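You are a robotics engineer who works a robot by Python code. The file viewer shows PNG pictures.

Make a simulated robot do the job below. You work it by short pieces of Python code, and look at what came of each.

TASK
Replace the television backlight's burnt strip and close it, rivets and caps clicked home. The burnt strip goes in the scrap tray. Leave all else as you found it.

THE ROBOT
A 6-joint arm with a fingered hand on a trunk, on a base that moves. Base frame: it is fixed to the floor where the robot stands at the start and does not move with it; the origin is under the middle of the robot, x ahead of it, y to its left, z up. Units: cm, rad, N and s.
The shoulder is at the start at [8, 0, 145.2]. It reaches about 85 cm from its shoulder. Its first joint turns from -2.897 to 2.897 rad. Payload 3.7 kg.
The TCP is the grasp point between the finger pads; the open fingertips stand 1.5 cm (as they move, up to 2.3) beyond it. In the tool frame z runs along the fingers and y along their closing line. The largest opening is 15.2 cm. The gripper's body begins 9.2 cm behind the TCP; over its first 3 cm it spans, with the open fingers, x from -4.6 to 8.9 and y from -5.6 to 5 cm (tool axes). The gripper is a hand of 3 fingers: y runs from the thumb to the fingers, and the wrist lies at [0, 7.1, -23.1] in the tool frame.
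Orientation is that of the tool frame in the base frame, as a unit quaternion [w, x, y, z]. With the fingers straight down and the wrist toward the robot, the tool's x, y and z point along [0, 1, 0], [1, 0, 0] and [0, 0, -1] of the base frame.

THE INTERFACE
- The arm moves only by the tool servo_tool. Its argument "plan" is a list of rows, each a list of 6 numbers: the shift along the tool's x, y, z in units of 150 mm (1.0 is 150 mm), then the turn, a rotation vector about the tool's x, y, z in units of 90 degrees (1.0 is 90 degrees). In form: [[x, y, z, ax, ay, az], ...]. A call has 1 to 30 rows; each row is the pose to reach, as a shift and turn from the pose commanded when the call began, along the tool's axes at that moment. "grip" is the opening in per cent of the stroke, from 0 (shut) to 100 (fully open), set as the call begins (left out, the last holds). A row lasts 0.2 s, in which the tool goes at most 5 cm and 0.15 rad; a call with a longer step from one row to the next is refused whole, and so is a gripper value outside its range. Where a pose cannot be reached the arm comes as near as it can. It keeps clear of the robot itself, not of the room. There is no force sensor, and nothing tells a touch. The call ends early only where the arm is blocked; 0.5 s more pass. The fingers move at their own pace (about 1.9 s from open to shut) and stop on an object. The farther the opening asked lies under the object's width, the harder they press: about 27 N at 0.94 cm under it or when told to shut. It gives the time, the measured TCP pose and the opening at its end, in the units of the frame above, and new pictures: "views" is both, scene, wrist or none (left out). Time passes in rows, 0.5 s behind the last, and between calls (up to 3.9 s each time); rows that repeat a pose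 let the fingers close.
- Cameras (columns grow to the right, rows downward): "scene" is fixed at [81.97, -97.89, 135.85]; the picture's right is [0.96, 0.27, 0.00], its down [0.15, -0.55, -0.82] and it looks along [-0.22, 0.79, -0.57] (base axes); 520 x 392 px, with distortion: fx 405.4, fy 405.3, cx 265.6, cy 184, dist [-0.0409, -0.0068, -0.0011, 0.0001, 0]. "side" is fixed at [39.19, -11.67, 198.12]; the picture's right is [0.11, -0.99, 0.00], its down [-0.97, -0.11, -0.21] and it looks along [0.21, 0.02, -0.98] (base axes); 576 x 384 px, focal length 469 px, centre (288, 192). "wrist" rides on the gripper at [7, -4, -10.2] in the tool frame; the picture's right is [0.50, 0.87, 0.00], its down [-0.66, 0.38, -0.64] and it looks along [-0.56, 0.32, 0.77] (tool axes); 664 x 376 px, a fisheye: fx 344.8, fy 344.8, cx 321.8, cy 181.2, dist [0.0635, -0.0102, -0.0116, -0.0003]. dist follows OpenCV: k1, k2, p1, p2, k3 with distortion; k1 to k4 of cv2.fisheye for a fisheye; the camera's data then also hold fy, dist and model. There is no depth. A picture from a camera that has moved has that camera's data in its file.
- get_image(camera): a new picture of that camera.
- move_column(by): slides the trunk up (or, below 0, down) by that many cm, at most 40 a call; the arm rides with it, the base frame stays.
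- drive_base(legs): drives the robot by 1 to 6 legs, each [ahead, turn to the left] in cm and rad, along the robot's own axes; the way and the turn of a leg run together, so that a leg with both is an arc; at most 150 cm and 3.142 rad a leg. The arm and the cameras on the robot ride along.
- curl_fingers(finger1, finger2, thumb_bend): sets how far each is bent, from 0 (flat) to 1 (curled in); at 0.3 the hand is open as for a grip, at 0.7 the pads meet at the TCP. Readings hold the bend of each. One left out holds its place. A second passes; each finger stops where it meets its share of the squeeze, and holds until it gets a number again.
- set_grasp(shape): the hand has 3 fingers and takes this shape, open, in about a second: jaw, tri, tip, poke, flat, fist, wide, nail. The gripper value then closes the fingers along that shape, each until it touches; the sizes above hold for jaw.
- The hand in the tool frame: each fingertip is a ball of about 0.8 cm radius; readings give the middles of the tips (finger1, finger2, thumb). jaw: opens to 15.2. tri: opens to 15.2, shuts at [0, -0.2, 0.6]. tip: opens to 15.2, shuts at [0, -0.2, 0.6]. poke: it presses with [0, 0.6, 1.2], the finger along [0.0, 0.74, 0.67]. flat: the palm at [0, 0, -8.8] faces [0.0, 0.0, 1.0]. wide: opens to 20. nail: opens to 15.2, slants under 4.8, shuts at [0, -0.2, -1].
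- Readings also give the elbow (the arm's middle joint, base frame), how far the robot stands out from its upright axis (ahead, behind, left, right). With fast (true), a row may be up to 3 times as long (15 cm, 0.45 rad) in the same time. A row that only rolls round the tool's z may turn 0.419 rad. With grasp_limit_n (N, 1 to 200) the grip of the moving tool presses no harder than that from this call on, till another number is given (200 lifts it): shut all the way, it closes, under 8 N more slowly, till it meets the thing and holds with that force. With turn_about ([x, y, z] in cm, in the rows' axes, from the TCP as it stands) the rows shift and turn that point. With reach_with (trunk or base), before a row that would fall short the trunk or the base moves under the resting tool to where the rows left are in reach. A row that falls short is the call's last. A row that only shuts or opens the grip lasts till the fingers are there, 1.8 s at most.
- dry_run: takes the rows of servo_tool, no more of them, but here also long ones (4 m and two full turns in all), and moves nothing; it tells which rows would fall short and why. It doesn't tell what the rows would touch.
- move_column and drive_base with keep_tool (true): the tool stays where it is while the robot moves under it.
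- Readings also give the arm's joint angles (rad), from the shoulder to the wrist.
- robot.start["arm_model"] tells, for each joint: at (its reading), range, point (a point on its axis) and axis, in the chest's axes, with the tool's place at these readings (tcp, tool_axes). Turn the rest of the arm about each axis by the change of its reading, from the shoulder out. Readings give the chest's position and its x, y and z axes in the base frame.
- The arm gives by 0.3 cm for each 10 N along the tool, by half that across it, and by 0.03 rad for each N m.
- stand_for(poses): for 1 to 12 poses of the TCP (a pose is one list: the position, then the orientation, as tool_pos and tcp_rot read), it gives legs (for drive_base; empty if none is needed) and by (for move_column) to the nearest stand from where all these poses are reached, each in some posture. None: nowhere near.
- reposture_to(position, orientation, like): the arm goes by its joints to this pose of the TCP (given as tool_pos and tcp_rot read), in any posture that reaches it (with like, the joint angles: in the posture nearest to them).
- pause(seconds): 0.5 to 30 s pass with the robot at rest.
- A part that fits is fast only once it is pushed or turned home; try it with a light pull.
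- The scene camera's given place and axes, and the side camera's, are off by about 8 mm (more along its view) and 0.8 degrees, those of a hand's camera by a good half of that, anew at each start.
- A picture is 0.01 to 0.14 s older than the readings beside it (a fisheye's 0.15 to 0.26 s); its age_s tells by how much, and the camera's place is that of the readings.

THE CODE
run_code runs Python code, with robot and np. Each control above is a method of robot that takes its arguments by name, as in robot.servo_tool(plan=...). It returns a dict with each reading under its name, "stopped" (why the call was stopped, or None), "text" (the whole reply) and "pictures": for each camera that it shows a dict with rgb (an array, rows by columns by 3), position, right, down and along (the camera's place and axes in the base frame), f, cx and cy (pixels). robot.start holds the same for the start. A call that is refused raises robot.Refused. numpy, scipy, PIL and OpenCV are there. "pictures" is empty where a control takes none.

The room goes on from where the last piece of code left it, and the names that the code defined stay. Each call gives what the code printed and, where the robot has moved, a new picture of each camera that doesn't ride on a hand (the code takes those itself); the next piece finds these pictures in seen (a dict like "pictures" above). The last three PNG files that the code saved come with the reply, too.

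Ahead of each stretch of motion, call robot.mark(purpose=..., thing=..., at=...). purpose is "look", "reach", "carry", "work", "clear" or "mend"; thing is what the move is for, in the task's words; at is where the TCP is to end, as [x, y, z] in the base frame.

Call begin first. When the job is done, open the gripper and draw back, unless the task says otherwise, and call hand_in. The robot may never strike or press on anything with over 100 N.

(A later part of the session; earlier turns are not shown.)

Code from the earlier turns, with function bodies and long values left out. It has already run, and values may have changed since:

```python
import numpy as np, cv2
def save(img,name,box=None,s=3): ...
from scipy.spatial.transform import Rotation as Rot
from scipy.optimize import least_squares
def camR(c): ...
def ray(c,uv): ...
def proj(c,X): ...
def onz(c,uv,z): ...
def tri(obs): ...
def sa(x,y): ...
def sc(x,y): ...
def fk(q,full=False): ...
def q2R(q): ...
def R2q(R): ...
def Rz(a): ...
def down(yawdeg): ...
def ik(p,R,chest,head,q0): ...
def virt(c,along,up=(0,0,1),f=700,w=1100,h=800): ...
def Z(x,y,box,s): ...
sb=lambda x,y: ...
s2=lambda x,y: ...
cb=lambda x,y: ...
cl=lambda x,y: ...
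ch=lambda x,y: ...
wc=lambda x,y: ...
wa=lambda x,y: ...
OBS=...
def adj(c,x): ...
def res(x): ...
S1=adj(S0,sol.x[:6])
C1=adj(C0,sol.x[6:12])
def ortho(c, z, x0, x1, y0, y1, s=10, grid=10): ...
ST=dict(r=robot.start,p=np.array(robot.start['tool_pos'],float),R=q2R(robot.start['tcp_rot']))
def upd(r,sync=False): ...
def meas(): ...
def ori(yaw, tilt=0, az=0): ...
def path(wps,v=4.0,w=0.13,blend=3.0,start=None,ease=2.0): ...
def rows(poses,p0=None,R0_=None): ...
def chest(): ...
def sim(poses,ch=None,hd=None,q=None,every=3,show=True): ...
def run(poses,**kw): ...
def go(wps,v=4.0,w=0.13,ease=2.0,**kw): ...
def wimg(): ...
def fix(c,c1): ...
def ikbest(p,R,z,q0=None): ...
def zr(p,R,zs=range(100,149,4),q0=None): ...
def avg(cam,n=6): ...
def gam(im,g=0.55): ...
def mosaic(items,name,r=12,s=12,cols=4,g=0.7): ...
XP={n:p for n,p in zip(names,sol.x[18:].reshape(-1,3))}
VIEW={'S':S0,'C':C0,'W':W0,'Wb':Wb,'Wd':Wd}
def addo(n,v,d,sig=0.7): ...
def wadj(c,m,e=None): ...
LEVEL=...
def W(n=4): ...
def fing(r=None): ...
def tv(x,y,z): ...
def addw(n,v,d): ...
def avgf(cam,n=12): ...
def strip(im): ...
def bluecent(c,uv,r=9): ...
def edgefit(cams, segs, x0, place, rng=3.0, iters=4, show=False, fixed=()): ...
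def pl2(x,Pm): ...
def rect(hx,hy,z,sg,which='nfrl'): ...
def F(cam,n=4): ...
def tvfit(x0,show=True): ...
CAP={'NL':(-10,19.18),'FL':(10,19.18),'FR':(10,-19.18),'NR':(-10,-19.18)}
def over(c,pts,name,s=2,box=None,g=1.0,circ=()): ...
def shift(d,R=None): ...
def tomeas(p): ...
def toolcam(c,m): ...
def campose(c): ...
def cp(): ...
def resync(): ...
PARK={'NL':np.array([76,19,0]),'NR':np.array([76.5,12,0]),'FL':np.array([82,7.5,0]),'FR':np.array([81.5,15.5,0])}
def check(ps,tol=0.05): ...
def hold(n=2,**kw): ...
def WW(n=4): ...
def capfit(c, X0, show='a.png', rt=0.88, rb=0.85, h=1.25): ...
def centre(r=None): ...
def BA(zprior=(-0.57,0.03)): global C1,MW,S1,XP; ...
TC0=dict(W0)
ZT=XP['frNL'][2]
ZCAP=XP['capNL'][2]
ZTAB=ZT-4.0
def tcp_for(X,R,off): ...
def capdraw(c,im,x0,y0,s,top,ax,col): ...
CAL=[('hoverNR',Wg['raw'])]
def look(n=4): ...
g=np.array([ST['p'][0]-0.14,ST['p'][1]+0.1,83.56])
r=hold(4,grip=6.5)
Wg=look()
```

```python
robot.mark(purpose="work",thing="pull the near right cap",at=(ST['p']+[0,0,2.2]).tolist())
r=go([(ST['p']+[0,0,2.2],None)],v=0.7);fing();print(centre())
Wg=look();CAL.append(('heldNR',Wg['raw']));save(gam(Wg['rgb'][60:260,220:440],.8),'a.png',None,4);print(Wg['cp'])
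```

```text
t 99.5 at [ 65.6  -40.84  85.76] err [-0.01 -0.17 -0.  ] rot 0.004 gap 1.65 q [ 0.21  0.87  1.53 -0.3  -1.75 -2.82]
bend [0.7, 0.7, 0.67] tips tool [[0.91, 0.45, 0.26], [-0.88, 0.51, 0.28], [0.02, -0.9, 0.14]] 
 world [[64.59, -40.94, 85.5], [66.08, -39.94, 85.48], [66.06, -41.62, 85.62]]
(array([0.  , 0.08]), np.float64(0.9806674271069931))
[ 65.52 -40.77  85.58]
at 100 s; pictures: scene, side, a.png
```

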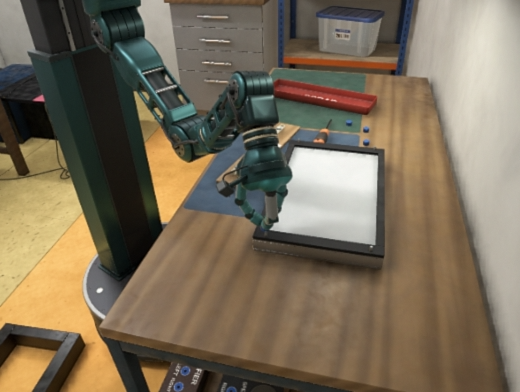

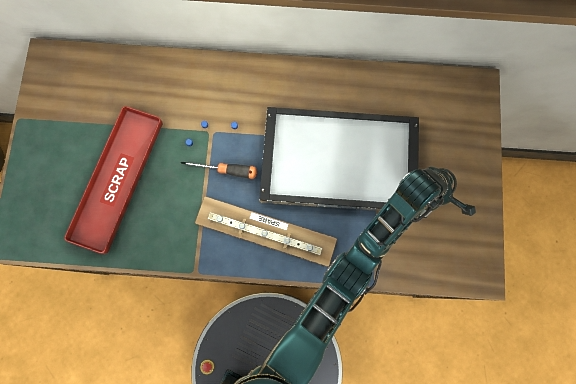

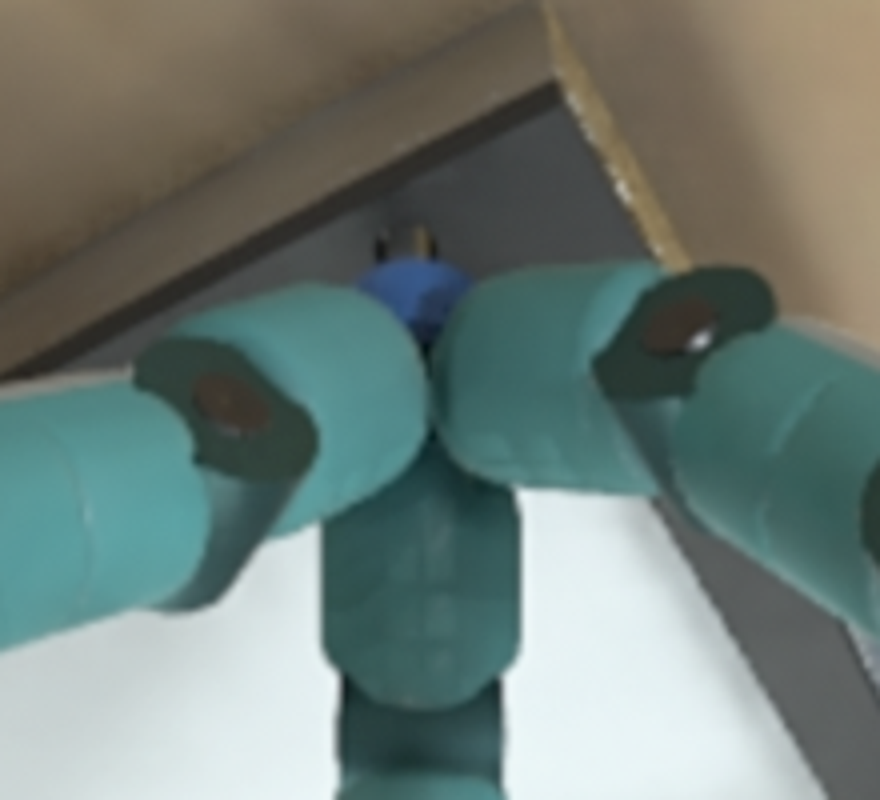

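```python
d=PARK['NR']+[0,0,ZTAB+1.95]
robot.mark(purpose="carry",thing="near right cap",at=d.tolist())
run(check(path([(ST['p']+[2,8,0.6],None),((74,0,86.4),down(155)),(d+[0,-2,4.5],down(165)),(d+[0,0,2.5],None),(d,None)],v=3.8,ease=2.5)));f=fing();print(centre(),cp()[0],ST['r']['chest axes'])
robot.mark(purpose="clear",thing="near right cap",at=(d+[0,0,4]).tolist())
r=hold(2,grip=23);fing()
Wg=look();CAL.append(('parkNR',Wg['raw']));save(gam(Wg['rgb'],.8),'a.png',None,1.5)
```

```text
t 104.0 at [76.51 11.88 80.37] err [ 0.01 -0.12  0.35] rot 0.003 gap 1.66 q [-0.78  0.95  1.1  -0.43 -1.49 -2.53]
bend [0.7, 0.7, 0.67] tips tool [[0.91, 0.45, 0.26], [-0.88, 0.51, 0.28], [0.02, -0.9, 0.14]] 
 world [[75.84, 11.12, 80.11], [76.25, 12.86, 80.09], [77.37, 11.63, 80.23]]
(array([0.  , 0.08]), np.float64(0.9806674271069931)) [76.61 11.95 80.24] [[0.9431, -0.3324, 0.0006], [0.3324, 0.9431, 0.0003], [-0.0007, -0.0001, 1.0]]
t 105.1 at [76.56 11.94 80.06] err [ 0.06 -0.06  0.04] rot 0.002 gap 3.63 q [-0.78  0.95  1.1  -0.43 -1.49 -2.52]
bend [0.61, 0.61, 0.61] tips tool [[2.28, 1.31, 0.68], [-2.31, 1.32, 0.64], [0.02, -2.64, 0.67]] 
 world [[74.7, 10.08, 79.38], [75.89, 14.51, 79.42], [79.1, 11.23, 79.39]]
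at 106 s; pictures: scene, side, a.png
```

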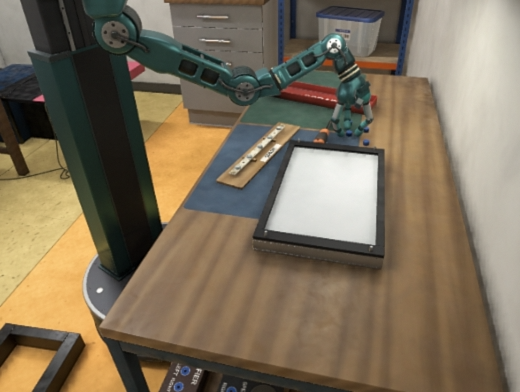

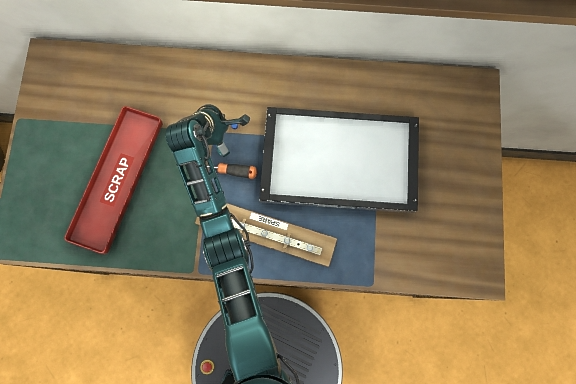

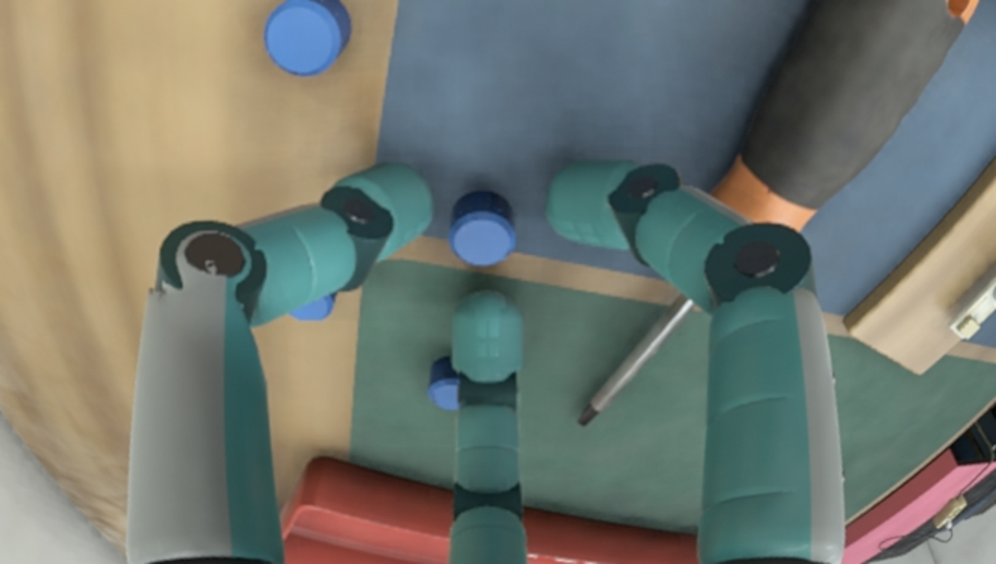

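```python
Rk=ST['R'].copy()
r=upd(robot.move_column(by=9.5),True);ST['R']=Rk;resync()
o=tvfit([75.1,-21.3,np.radians(1.9)])
RB=down(121.87)
h=tv(-11.05,0,85.0)
zr(h,RB);zr(h+[0,0,3],RB);zr((61.5,24.5,86),down(199));zr((61.5,24.5,82.5),down(199))
robot.mark(purpose="reach",thing="frame of the backlight",at=tv(-11.7,0,82.85).tolist())
run(check(path([(h+[1,4,2],RB),(h,None)],v=4)));fing()
Wg=look();CAL.append(('hoverBar',Wg['raw']));save(gam(Wg['rgb'],.8),'a.png',None,1.5)
SEG_W=rect(12.5,20,ZT,-1,'l')+rect(10.9,17.6,ZT,1,'n')+rect(10.9,17.6,ZT-.6,1,'l')
x=edgefit([Wg],SEG_W,o[0],pl2,rng=8,iters=6,show=True);print(x[:2],np.degrees(x[2]).round(2),Wg['cp'])
```

```text
resync [ 0.06  0.01 -0.04]
n 223 med 0.25
[ 75.13 -21.4 ] 1.83
n 132 med 0.24
[ 75.09 -21.39] 1.85
[ 64.08 -21.63  85.  ] z 116 148 q [-0.19  0.58  1.9  -0.55 -1.93 -2.62] [-0.19  0.38  0.96 -0.65 -0.95 -1.99] elbow [ 42. -13.  89.]
[ 64.08 -21.63  88.  ] z 116 148 q [-0.19  0.65  1.92 -0.57 -2.   -2.67] [-0.19  0.34  1.13 -0.6  -1.06 -2.09] elbow [ 43. -13.  91.]
[61.5 24.5 86. ] z 100 144 q [-1.08  1.09  1.58 -0.29 -2.   -2.94] [-1.08  0.59  0.78 -0.39 -0.76 -2.53] elbow [44. 12. 87.]
[61.5 24.5 82.5] z 100 144 q [-1.08  1.01  1.61 -0.28 -1.94 -2.92] [-1.08  0.75  0.31 -0.59 -0.48 -2.28] elbow [43. 11. 85.]
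t 109.9 at [ 64.   -21.77  85.33] err [-0.08 -0.14  0.33] rot 0.005 gap 3.63 q [-0.18  0.5   1.86 -0.52 -1.82 -2.56]
bend [0.61, 0.61, 0.61] tips tool [[2.28, 1.31, 0.68], [-2.31, 1.32, 0.64], [0.02, -2.64, 0.67]] 
 world [[61.37, -21.86, 84.66], [65.26, -19.43, 84.69], [65.38, -24.02, 84.65]]
n 77 med 0.25
[ 75.11 -21.87] 2.11 [ 64.01 -21.68  85.32]
at 110 s; pictures: scene, side, a.png
```

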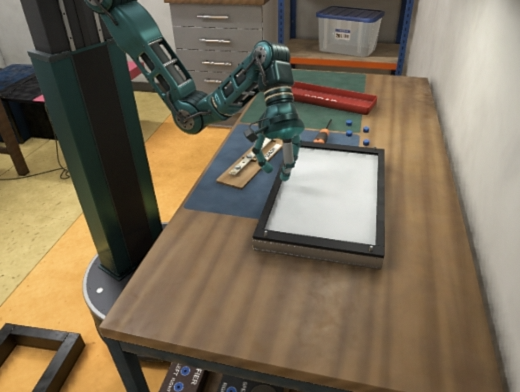

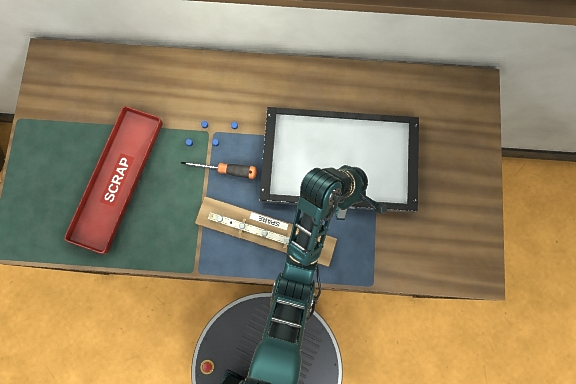

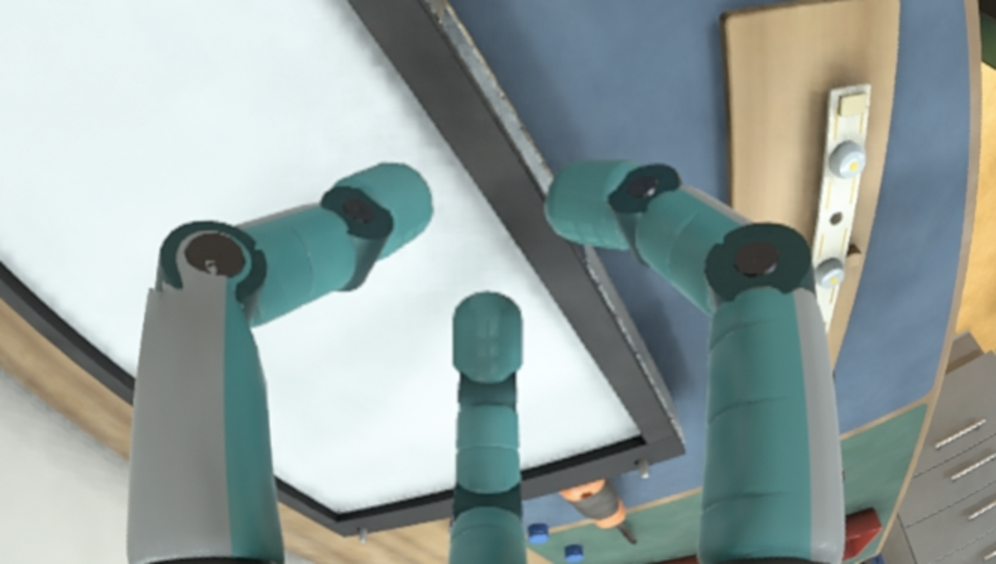

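```python
for k in ('Wb','We'):
    VIEW.pop(k,None)
    for n in OBS: OBS[n].pop(k,None)
D=dict(CAL);VIEW['Wp']=D['parkNR'];VIEW['Wh']=D['hoverBar'];VIEW['Wr']=D['hoverNR']
TV=dict(c=np.array([75.12,-21.39,0]),a=np.radians(1.84))
Sx=F('side',6);Cx=F('scene',6)
XP.update({'in2NL':tv(-10.9,17.6,ZT),'in2FL':tv(10.9,17.6,ZT),'fr2NL':tv(-12.5,20,ZT),'postNL':tv(-10,19.25,ZT+.85),'postFL':tv(10,19.25,ZT+.85),'pFL':np.array([82,7.8,ZTAB+1.27]),'pNR':np.array([76.5,11.8,ZTAB+1.27]),'pNL':np.array([76,19,ZTAB+1.27])})
Wh=wadj(VIEW['Wh'],MW);Wp=wadj(VIEW['Wp'],MW)
it=[(n,Wh,proj(Wh,XP[n])[0]) for n in ('in2NL','in2FL','fr2NL','postNL','postFL','cardD','hole2','pNR','pNL','tip')]+[(n,Wp,proj(Wp,XP[n])[0]) for n in ('pFL','pNR','tip','cardA','cardB','trayC')]
mosaic(it,'a.png')
it=[(n,Sx,proj(Sx,XP[n])[0]) for n in ('in2NL','in2FL','fr2NL','postNL','postFL','pFL','pNR','pNL')]+[(n,Cx,proj(Cx,XP[n])[0]) for n in ('in2FL','pFL','pNR','pNL')]
mosaic(it,'b.png',r=6,s=23)
```

```text
at 110 s; pictures: a.png, b.png
```

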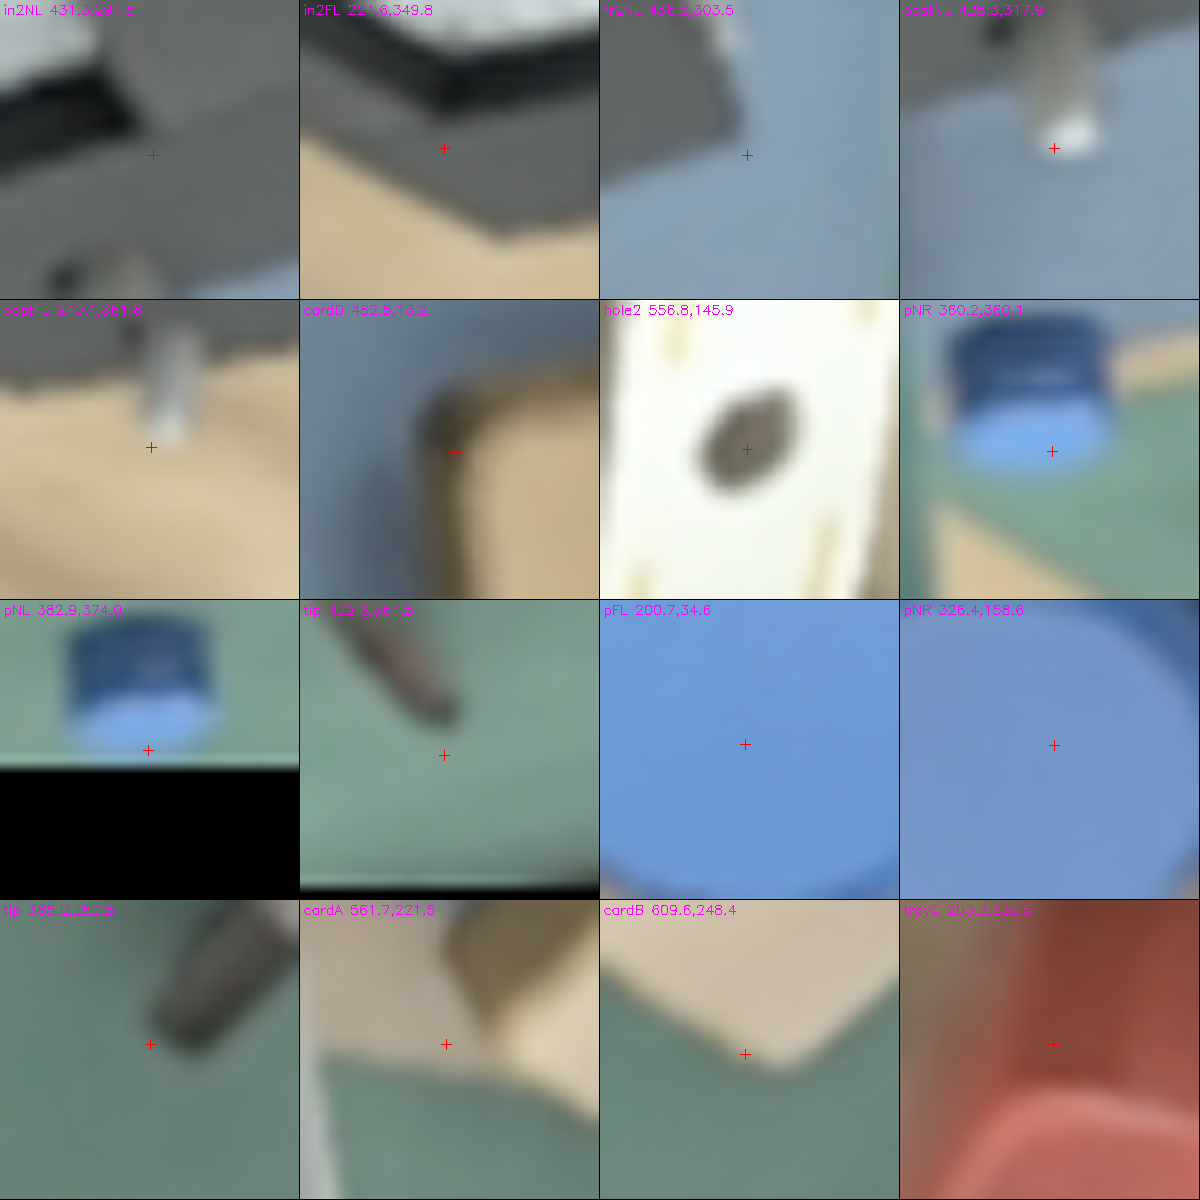

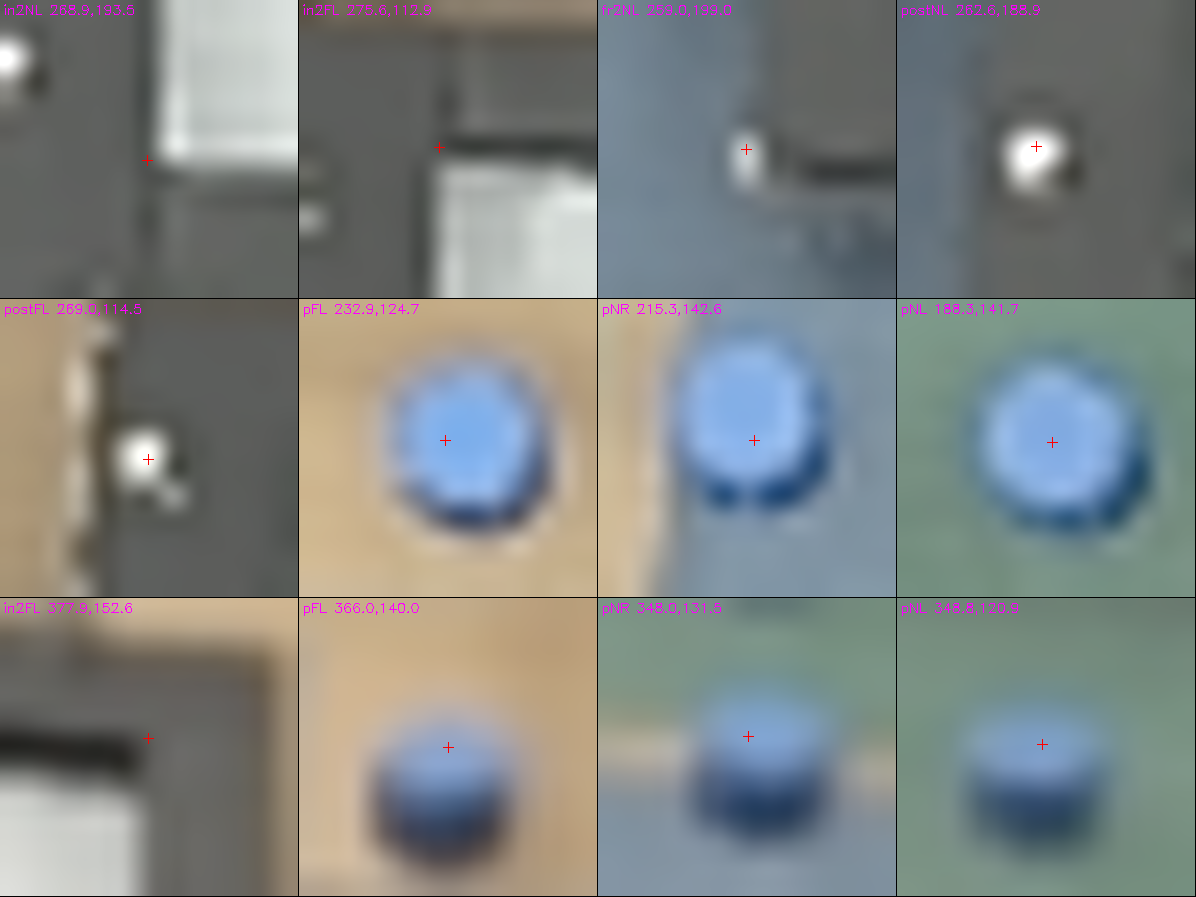

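```python
for n,d in dict(in2NL=(-.8,-1.8),in2FL=(-.1,-2.2),fr2NL=(-.25,-1.2),postNL=(1.3,-.9),postFL=(1.2,-1.25),hole2=(.1,-.75),pNR=(-1.6,-.8),pNL=(-.25,-2.1),tip=(0,-3.3)).items(): addw(n,'Wh',d)
for n,d in dict(tip=(2.3,-1),cardA=(4.1,2.3),cardB=(3.1,1.75)).items(): addw(n,'Wp',d)
OBS['pNR']['Wp']=(321.2,160.5);OBS['pFL']={'Wp':(202.0,25.3)}
for n,d in dict(in2NL=(.55,.25),postNL=(0,.3),postFL=(-.2,-.1),pFL=(.87,-.26),pNR=(-.4,-1.3),pNL=(.1,-.2),fr2NL=(.6,.5)).items(): OBS[n]['S']=tuple(proj(S1,XP[n])[0]+d)
for n,d in dict(pFL=(-.13,.35),pNR=(.74,-.4),pNL=(-.3,0),in2FL=(-.3,.4)).items(): OBS[n]['C']=tuple(proj(C1,XP[n])[0]+d)
OBS['inNL']['S']=sa(163,611)
VIEW.pop('Wr');
LEVEL[1]+=['in2NL','in2FL','fr2NL'];LEVEL+=[['pFL','pNR','pNL'],['postNL','postFL']]
BA((-0.45,0.25))
TC=wadj(TC0,MW);print('\n',TC['position'],proj(TC,[[0,0,0.6],[0,0,0.25],[-7.27,4.2,0.6]]))
```

```text
S rms 0.23; C rms 0.27; W rms 0.32; Wd rms 0.13; Wp rms 0.07; Wh rms 0.17; [[ 0.45  0.05  0.06  0.02 -0.13 -0.22]
 [ 0.31  0.19 -0.83 -0.3   0.92 -0.06]
 [-0.07 -0.11 -0.35  0.13 -0.35 -0.1 ]]
capNL [ 75.07 -11.1   83.14] | capFL [ 95.01 -10.49  83.14] | capFR [ 96.28 -48.74  83.15] | capNR [ 76.35 -49.41  83.14] | frNL [ 72.63 -10.46  81.86] | frFL [97.52 -9.6  81.86] | frFR [ 98.83 -49.46  81.86] | frNR [ 73.98 -50.29  81.86] | tabNR [ 43.73 -65.7   77.92] | tabFL [102.13  67.99  77.92] | cardA [61.76 12.68 78.66] | cardB [54.71 14.07 78.66] | cardC [ 47.18 -21.    78.64] | cardD [ 54.47 -22.51  78.65] | hole1 [55.64  4.79 79.68] | hole2 [ 51.91 -12.89  79.68] | tip [70.25 20.32 78.34] | ampL [ 49.74 -54.15  48.48] | ampR [ 49.8  -58.06  48.56] | spk [ 61.41 -55.83  48.44] | trayA [46.67 45.27 80.99] | trayB [44.77 34.43 81.  ] | trayC [80.92 26.03 81.  ] | trayD [83.36 36.93 80.99] | inNL [ 74.33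 -12.91  81.86] | in2NL [63.66 -4.38 81.86] | in2FL [85.29 -3.67 81.86] | fr2NL [61.96 -1.97 81.87] | postNL [64.37 -2.54 82.75] | postFL [84.33 -1.85 82.74] | pNR [76.73 11.84 79.11] | pNL [75.92 18.81 79.1 ] | pFL [81.97  7.42 79.11] | 
 [  7.23  -4.24 -10.4 ] [[325.32 165.42]
 [325.34 170.82]
 [324.65 282.94]]
at 110 s; pictures: none, as the robot has not moved
```

```python
ZT=81.87;ZCAP=83.14;ZTAB=77.88
SEG_S=rect(12.5,20,ZT,-1,'fr')+rect(10.9,17.6,ZT,1,'nl')+rect(10.9,17.6,ZT-.6,1,'fr')
SEG_C=rect(12.5,20,ZT,-1,'nl')+rect(10.9,17.6,ZT,1,'r')+rect(10.9,17.6,ZT-.6,1,'l')
SEG_W=rect(12.5,20,ZT,-1,'l')+rect(10.9,17.6,ZT,1,'n')+rect(10.9,17.6,ZT-.6,1,'l')
o=tvfit([75.1,-21.4,np.radians(1.9)])
Wg=WW();x=edgefit([Wg],SEG_W,o[0],pl2,rng=8,iters=6,show=True);print(x[:2],np.degrees(x[2]).round(2),Wg['cp'])
FR0=np.mean([o[0],o[1],x],0);TV=dict(c=np.array([FR0[0],FR0[1],0]),a=FR0[2]);print(FR0)
resync()
g0=tv(-11.05,0,82.9);g1=tv(-11.62,0,82.85)
r=go([(g0+[0,0,1],RB),(g0,None),(g1,None)],v=0.9);fing();print(cp()[0],r['chest axes'])
r=upd(robot.curl_fingers(finger1=0.76));f=fing();print(r['tool_pos'],cp()[0],r['chest axes'],r['tcp_rot'])
Wg=look();save(gam(Wg['rgb'],.8),'a.png',None,1.5)
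```

```text
n 205 med 0.22
[ 75.06 -21.43] 1.87
n 116 med 0.25
[ 75.05 -21.43] 1.88
n 77 med 0.29
[ 75.1  -21.87] 2.12 [ 64.01 -21.68  85.32]
[ 75.07 -21.58   0.03]
resync [-0.06 -0.07  0.33]
t 112.1 at [ 63.44 -22.13  82.73] err [-0.02 -0.16 -0.12] rot 0.005 gap 3.63 q [-0.18  0.45  1.84 -0.51 -1.75 -2.52]
bend [0.61, 0.61, 0.61] tips tool [[2.28, 1.31, 0.68], [-2.31, 1.32, 0.64], [0.02, -2.64, 0.67]] 
 world [[60.81, -22.23, 82.05], [64.69, -19.78, 82.09], [64.83, -24.37, 82.05]]
[ 63.72 -21.96  82.71] [[0.9431, -0.3324, 0.0], [0.3324, 0.9431, -0.0001], [0.0001, 0.0, 1.0]]
bend [0.7, 0.6, 0.61] tips tool [[0.88, 0.49, 0.36], [-2.29, 1.44, 0.61], [0.02, -2.64, 0.67]] 
 world [[62.36, -22.12, 82.6], [64.54, -19.63, 82.35], [64.76, -24.31, 82.28]]
[63.37, -22.07, 82.96] [ 63.49 -21.94  82.93] [[0.9431, -0.3325, 0.0008], [0.3325, 0.9431, 0.0001], [-0.0007, 0.0002, 1.0]] [-0.001, -0.277, 0.961, 0.002]
at 114 s; pictures: scene, side, a.png
```

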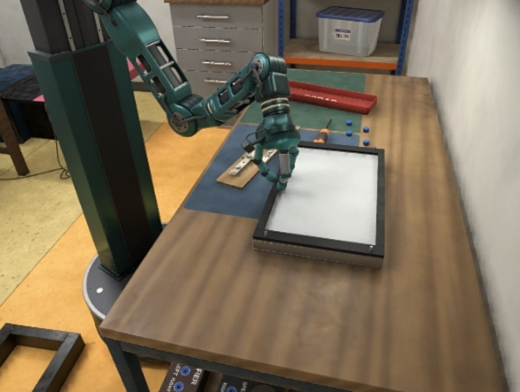

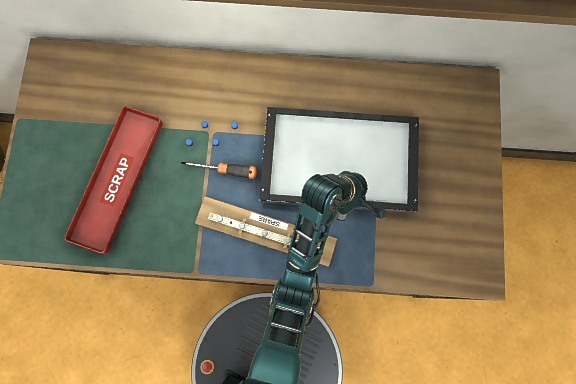

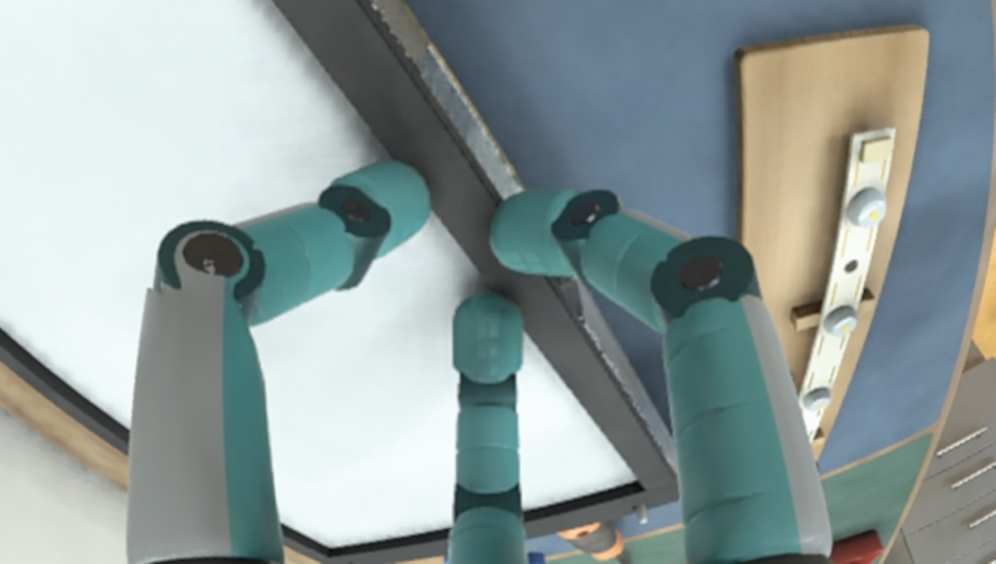

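```python
robot.mark(purpose="carry",thing="frame of the backlight",at=(ST['p']+[0,0,3]).tolist())
r=go([(ST['p']+[0,0,1.0],None)],v=0.4);fing();print(r['chest axes'])
Wg=look();save(gam(Wg['rgb'],.8),'a.png',None,1.5)
Cx=F('scene',6);save(gam(Cx['rgb'],.7),'b.png',(240,130,400,280),6)
```

```text
t 114.9 at [ 63.27 -22.    83.6 ] err [-0.19 -0.03 -0.25] rot 0.007 gap 1.62 q [-0.18  0.46  1.85 -0.52 -1.78 -2.54]
bend [0.7, 0.6, 0.61] tips tool [[0.8, 0.56, 0.4], [-2.4, 1.42, 0.7], [0.02, -2.64, 0.67]] 
 world [[62.29, -21.95, 83.21], [64.55, -19.52, 82.9], [64.64, -24.25, 82.92]]
[[0.9431, -0.3326, 0.0004], [0.3326, 0.9431, 0.0003], [-0.0005, -0.0002, 1.0]]
at 115 s; pictures: scene, side, a.png, b.png
```

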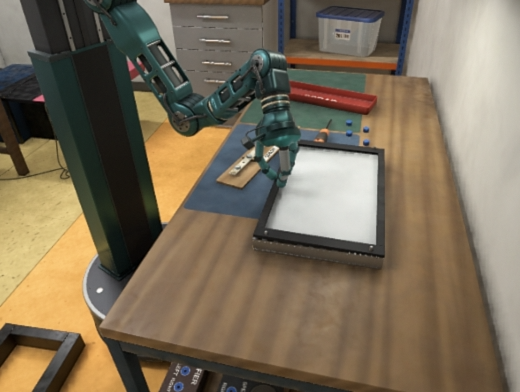

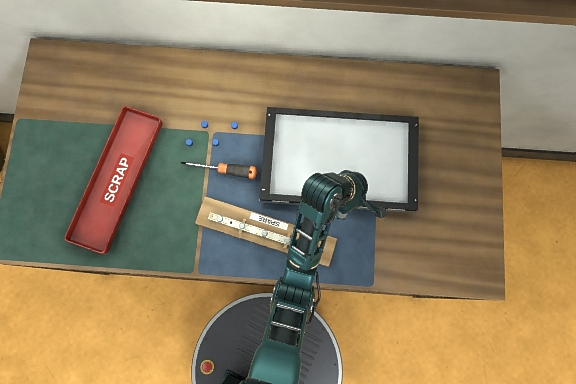

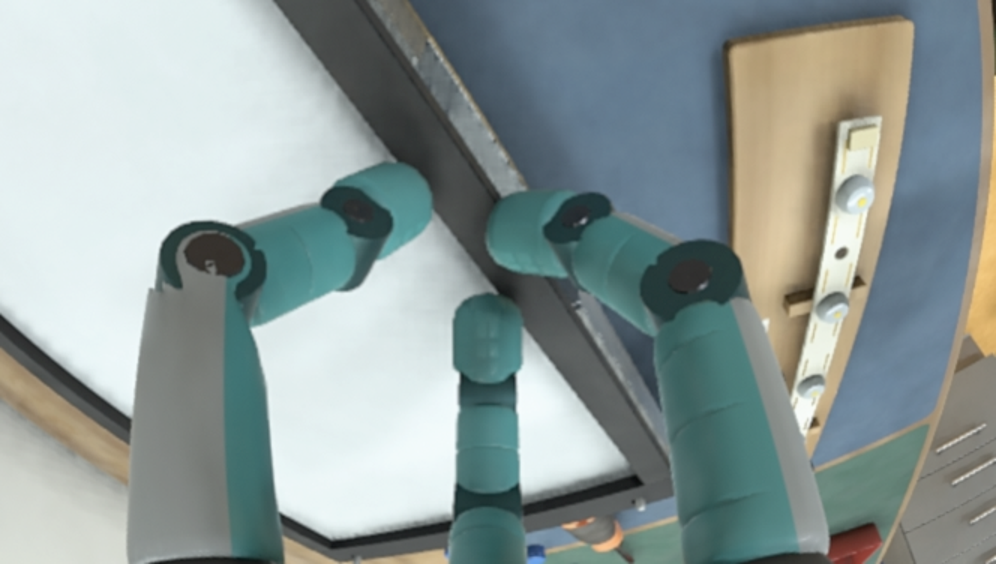

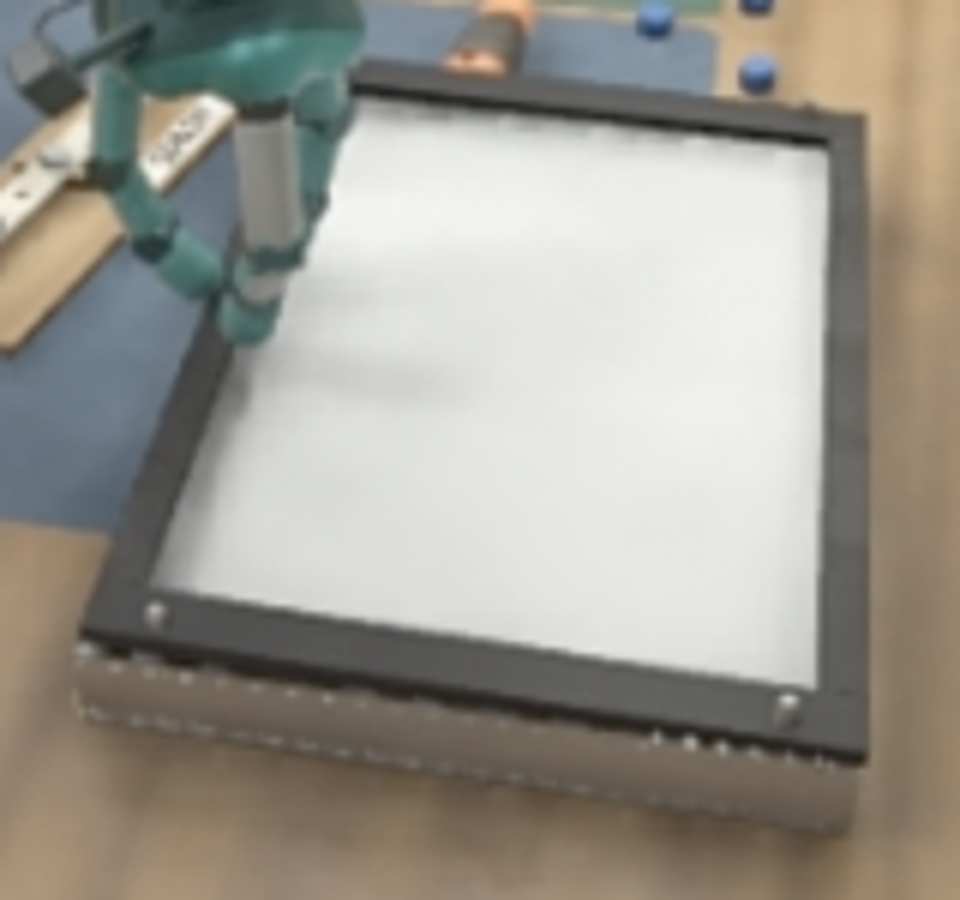

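```python
r=go([(ST['p']+[0.05,0,2.0],None)],v=0.5);fing();print(r['chest axes'])
Wg=look();save(gam(Wg['rgb'],.8),'a.png',None,1.5)
Cx=F('scene',6);save(gam(Cx['rgb'],.7),'b.png',(240,130,400,280),6)
```

```text
t 116.9 at [ 63.36 -21.98  85.73] err [-0.15 -0.01 -0.12] rot 0.009 gap 1.62 q [-0.18  0.5   1.88 -0.53 -1.84 -2.57]
bend [0.7, 0.6, 0.61] tips tool [[0.74, 0.4, 0.45], [-2.4, 1.42, 0.7], [0.02, -2.64, 0.67]] 
 world [[62.52, -22.03, 85.29], [64.65, -19.51, 85.03], [64.73, -24.23, 85.04]]
[[0.9431, -0.3324, 0.0005], [0.3324, 0.9431, 0.0002], [-0.0005, 0.0, 1.0]]
at 117 s; pictures: scene, side, a.png, b.png
```

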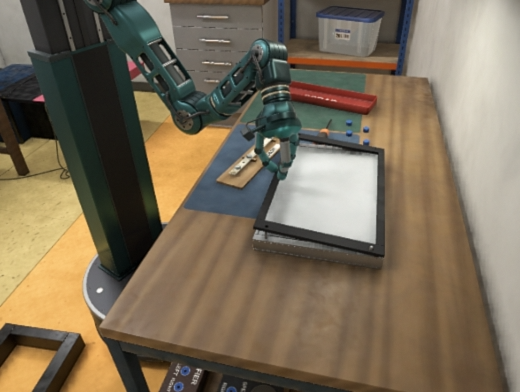

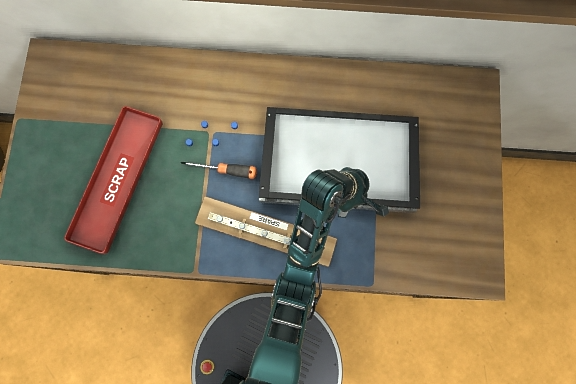

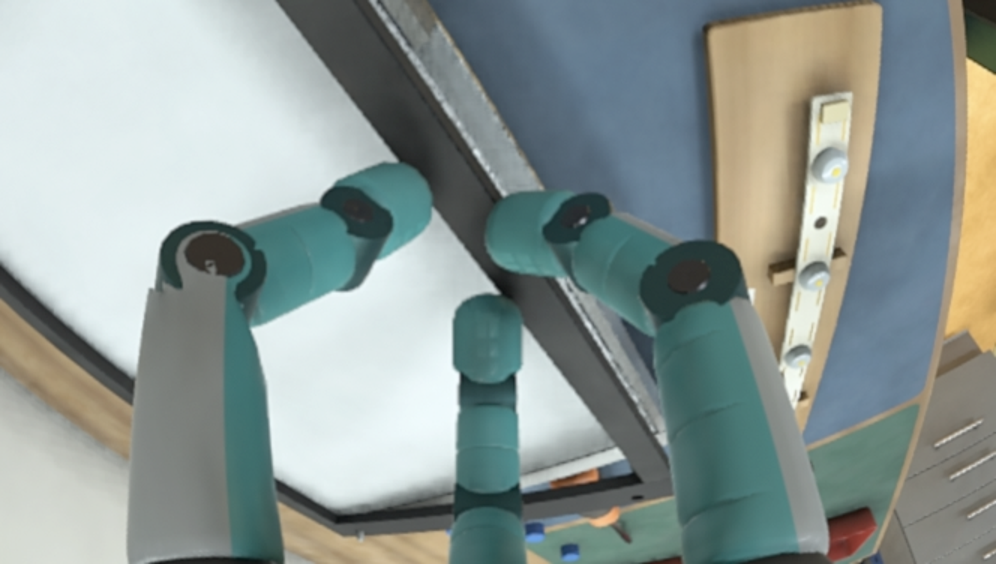

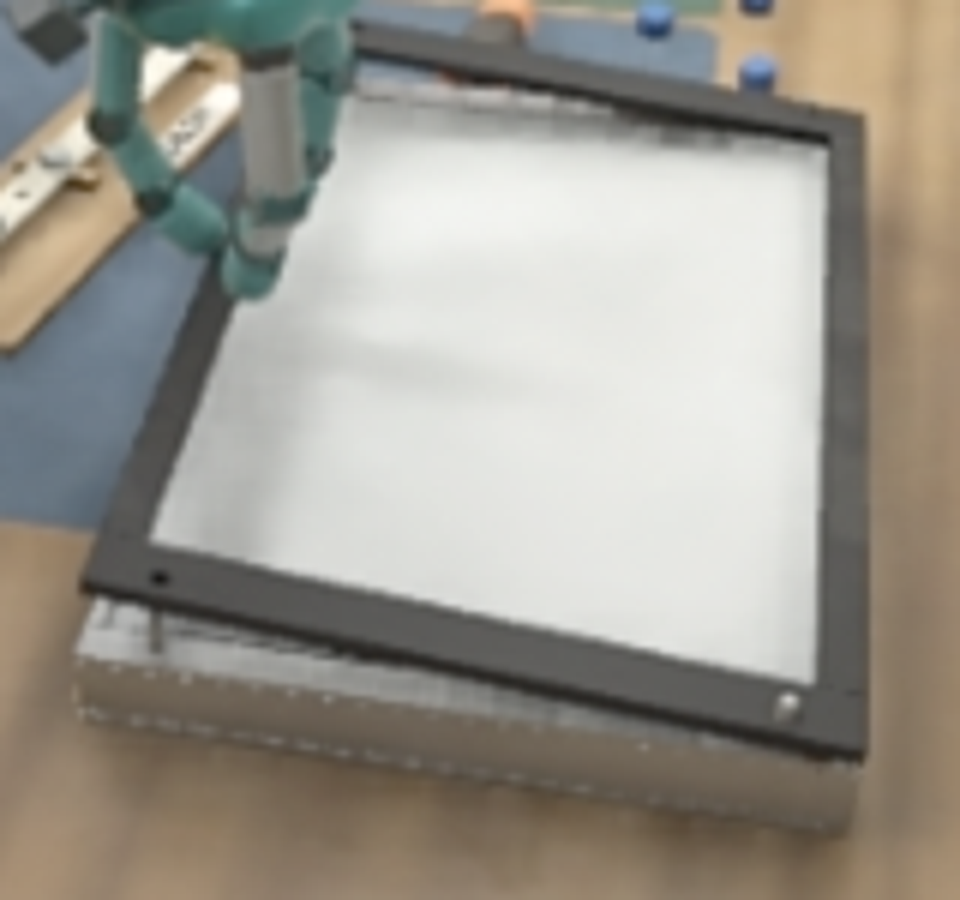

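```python
def about(X,Rd,p=None,R=None):
    p=ST['p'] if p is None else p;R=ST['R'] if R is None else R
    return (np.array(X)+Rd@(p-np.array(X)),Rd@R)
def lean(deg,az):
    a=np.radians(az);return Rot.from_rotvec(np.array([np.sin(a),-np.cos(a),0])*np.radians(deg)).as_matrix()
Xb=ST['p']+[0,0,-1.45]
r=run(check(path([about(Xb,lean(10,1.87))],v=1,w=0.035)));fing();print(r['chest axes'])
Wg=look();save(gam(Wg['rgb'],.8),'a.png',None,1.5)
Cx=F('scene',6);save(gam(Cx['rgb'],.7),'b.png',(240,130,400,280),6)
```

```text
t 118.9 at [ 63.08 -22.08  85.79] err [-0.18 -0.1  -0.04] rot 0.014 gap 1.46 q [-0.15  0.39  2.04 -0.47 -1.75 -2.51]
bend [0.71, 0.61, 0.61] tips tool [[0.6, 0.34, 0.46], [-2.27, 1.3, 0.61], [0.02, -2.64, 0.67]] 
 world [[62.47, -22.11, 85.23], [64.4, -19.77, 85.4], [64.55, -24.32, 85.34]]
[[0.9431, -0.3324, 0.0014], [0.3324, 0.9431, 0.0004], [-0.0014, 0.0001, 1.0]]
at 119 s; pictures: scene, side, a.png, b.png
```

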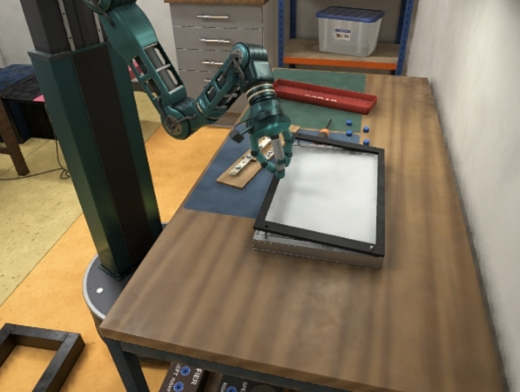

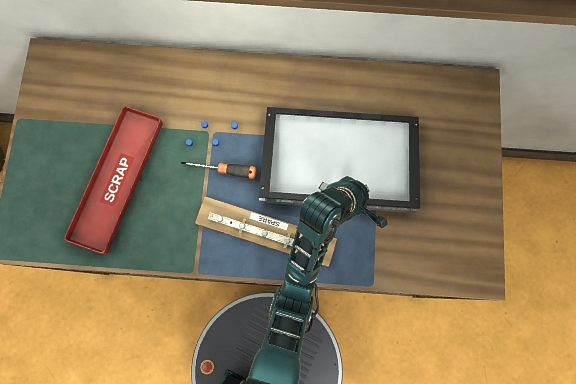

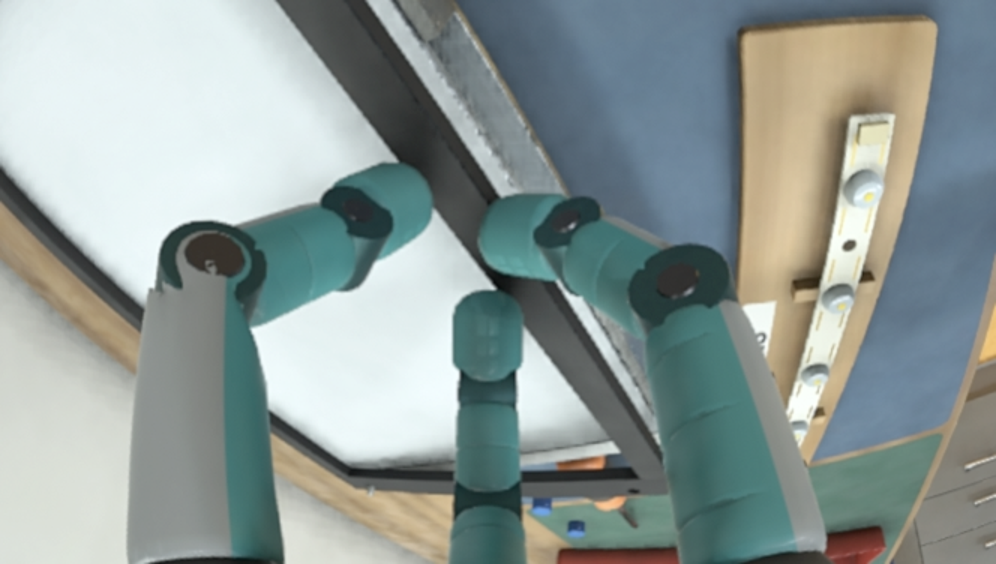

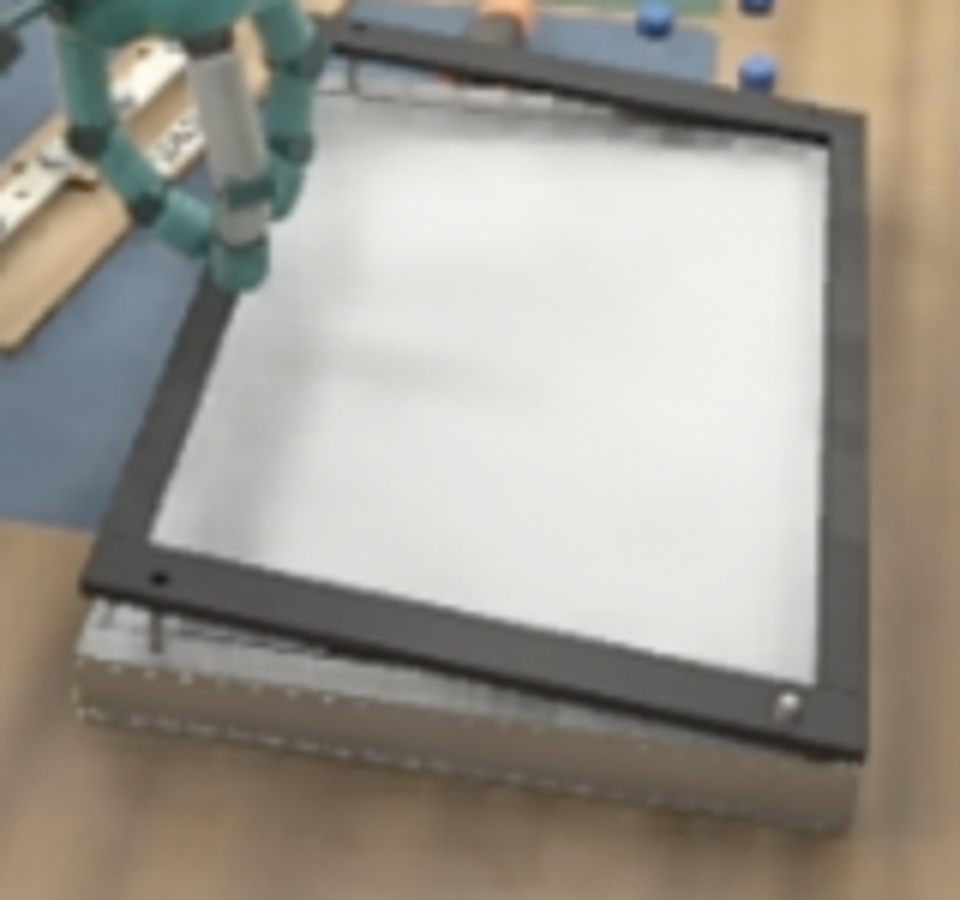

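```python
def pl6(x,Pm): return Pm@(Rz(x[2])@Rot.from_euler('xy',[x[4],x[5]]).as_matrix()).T+[x[0],x[1],x[3]]
Sx=F('side',8);Cx=F('scene',8)
SF_S=rect(12.5,20,0,-1,'fr')+rect(10.9,17.6,0,1,'nl')+rect(10.9,17.6,-.6,1,'fr')
SF_C=rect(12.5,20,0,-1,'nl')+rect(10.9,17.6,0,1,'rf')+rect(10.9,17.6,-.6,1,'l')+rect(12.5,20,-.6,0,'r')+rect(12.5,20,0,-1,'f')
def edgefit2(cs,x0,place,rng=3.0,iters=5,prior=None):
    x=np.array(x0,float)
    for itn in range(iters):
        M=[]
        for c,segs in cs:
            g=c['rgb'].astype(np.float32).mean(2);A=[];B=[];N=[]
            for a,b,sg in segs:
                a=np.array(a,float);b=np.array(b,float);n=max(int(np.linalg.norm(b-a)/0.6),2)
                Pm=a+(b-a)*np.linspace(0.04,0.96,n)[:,None];d=(b-a)/np.linalg.norm(b-a);l=np.cross([0,0,1],d)
                u=proj(c,place(x,Pm));ut=proj(c,place(x,Pm+0.1*d))-u;ul=proj(c,place(x,Pm+0.1*l))-u
                nn=np.c_[-ut[:,1],ut[:,0]];nn/=np.linalg.norm(nn,axis=1,keepdims=True);nn*=np.sign((nn*ul).sum(1))[:,None]
                s=np.arange(-rng-1,rng+1.01,0.125);uv=(u[:,None]+nn[:,None]*s[None,:,None]).astype(np.float32)
                pr=cv2.remap(g,uv[...,0],uv[...,1],cv2.INTER_CUBIC);gr=pr[:,16:]-pr[:,:-16];gr=gr*sg if sg else np.abs(gr)
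                for i in range(n):
                    if not(3<u[i,0]<g.shape[1]-4 and 3<u[i,1]<g.shape[0]-4):continue
                    k=gr[i].argmax()
                    if gr[i,k]<12 or k==0 or k==gr.shape[1]-1:continue
                    A.append(Pm[i]);B.append(u[i]+nn[i]*s[k+8]);N.append(nn[i])
            if A: M.append((c,np.array(A),np.array(B),np.array(N)))
        def f(xx):
            r=[((proj(c,place(xx,A))-B)*N).sum(1) for c,A,B,N in M]
            if prior is not None: r.append((xx-np.array(x0))*np.array(prior))
            return np.concatenate(r)
        x=least_squares(f,x,loss='cauchy',f_scale=0.4).x;rng=max(rng*0.7,1.5)
    print('n',[len(m[1]) for m in M],'med %.2f'%np.median(np.abs(f(x))));return x
def show6(x): print('xy',x[:2],'z %.2f'%x[3],'yaw %.2f roll %.2f pitch %.2f'%tuple(np.degrees(x[[2,4,5]])))
x=edgefit2([(Sx,SF_S),(Cx,SF_C)],[75.2,-21.4,np.radians(1.9),83.25,0,np.radians(6.3)],pl6);show6(x)
print('holes',pl6(x,np.array([[10,19.2,0],[10,-19.2,0],[-10,19.2,0],[-10,-19.2,0]])))
it=[('FL',Sx,proj(Sx,[84.33,-1.85,82.75])[0]),('FR',Sx,proj(Sx,[85.65,-40.2,82.75])[0]),('FR',Cx,proj(Cx,[85.65,-40.2,82.75])[0]),('FL',Wg,proj(Wg,[84.33,-1.85,82.75])[0])]
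mosaic(it,'a.png',r=7,s=20)
```

```text
n [276, 303] med 0.24
xy [ 75.12 -21.38] z 83.07 yaw 1.97 roll -0.08 pitch 5.56
holes [[ 84.41  -1.85  82.07]
 [ 85.73 -40.22  82.13]
 [ 64.51  -2.53  84.01]
 [ 65.84 -40.91  84.06]]
at 119 s; pictures: a.png
```

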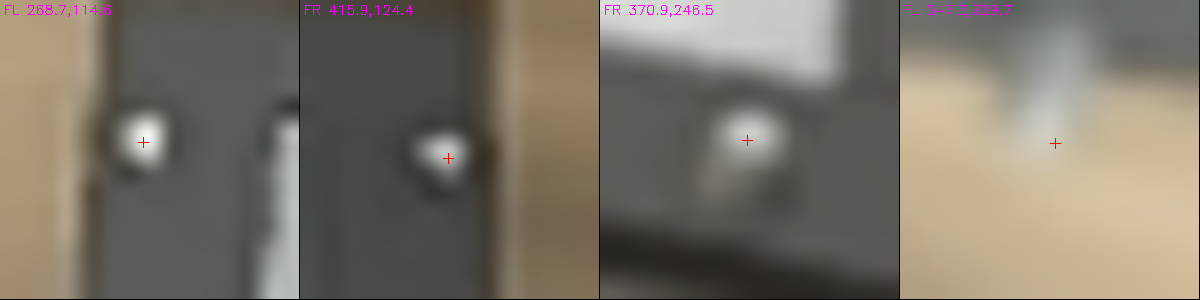

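```python
r=go([(ST['p']+[-0.32,-0.03,0],None)],v=0.2);fing();print(r['chest axes'])
Wg=look();Sx=F('side',4);Cx=F('scene',4)
x=edgefit2([(Sx,SF_S),(Cx,SF_C)],x,pl6,rng=5);show6(x)
print('holes',pl6(x,np.array([[10,19.2,0],[10,-19.2,0],[-10,19.2,0],[-10,-19.2,0]])))
save(gam(Cx['rgb'],.7),'b.png',(240,130,400,280),6)
```

```text
t 120.7 at [ 62.67 -22.08  85.78] err [-0.27 -0.07 -0.05] rot 0.009 gap 1.21 q [-0.15  0.38  2.06 -0.47 -1.75 -2.51]
bend [0.72, 0.61, 0.61] tips tool [[0.29, 0.26, 0.58], [-2.27, 1.3, 0.61], [0.02, -2.64, 0.67]] 
 world [[62.39, -22.01, 85.14], [64.0, -19.78, 85.39], [64.14, -24.33, 85.34]]
[[0.9431, -0.3324, 0.0012], [0.3324, 0.9431, 0.0001], [-0.0011, 0.0003, 1.0]]
n [279, 316] med 0.24
xy [ 75.13 -21.38] z 83.03 yaw 1.96 roll -0.10 pitch 5.45
holes [[ 84.42  -1.85  82.05]
 [ 85.74 -40.23  82.12]
 [ 64.52  -2.53  83.95]
 [ 65.84 -40.91  84.02]]
at 121 s; pictures: scene, side, b.png
```

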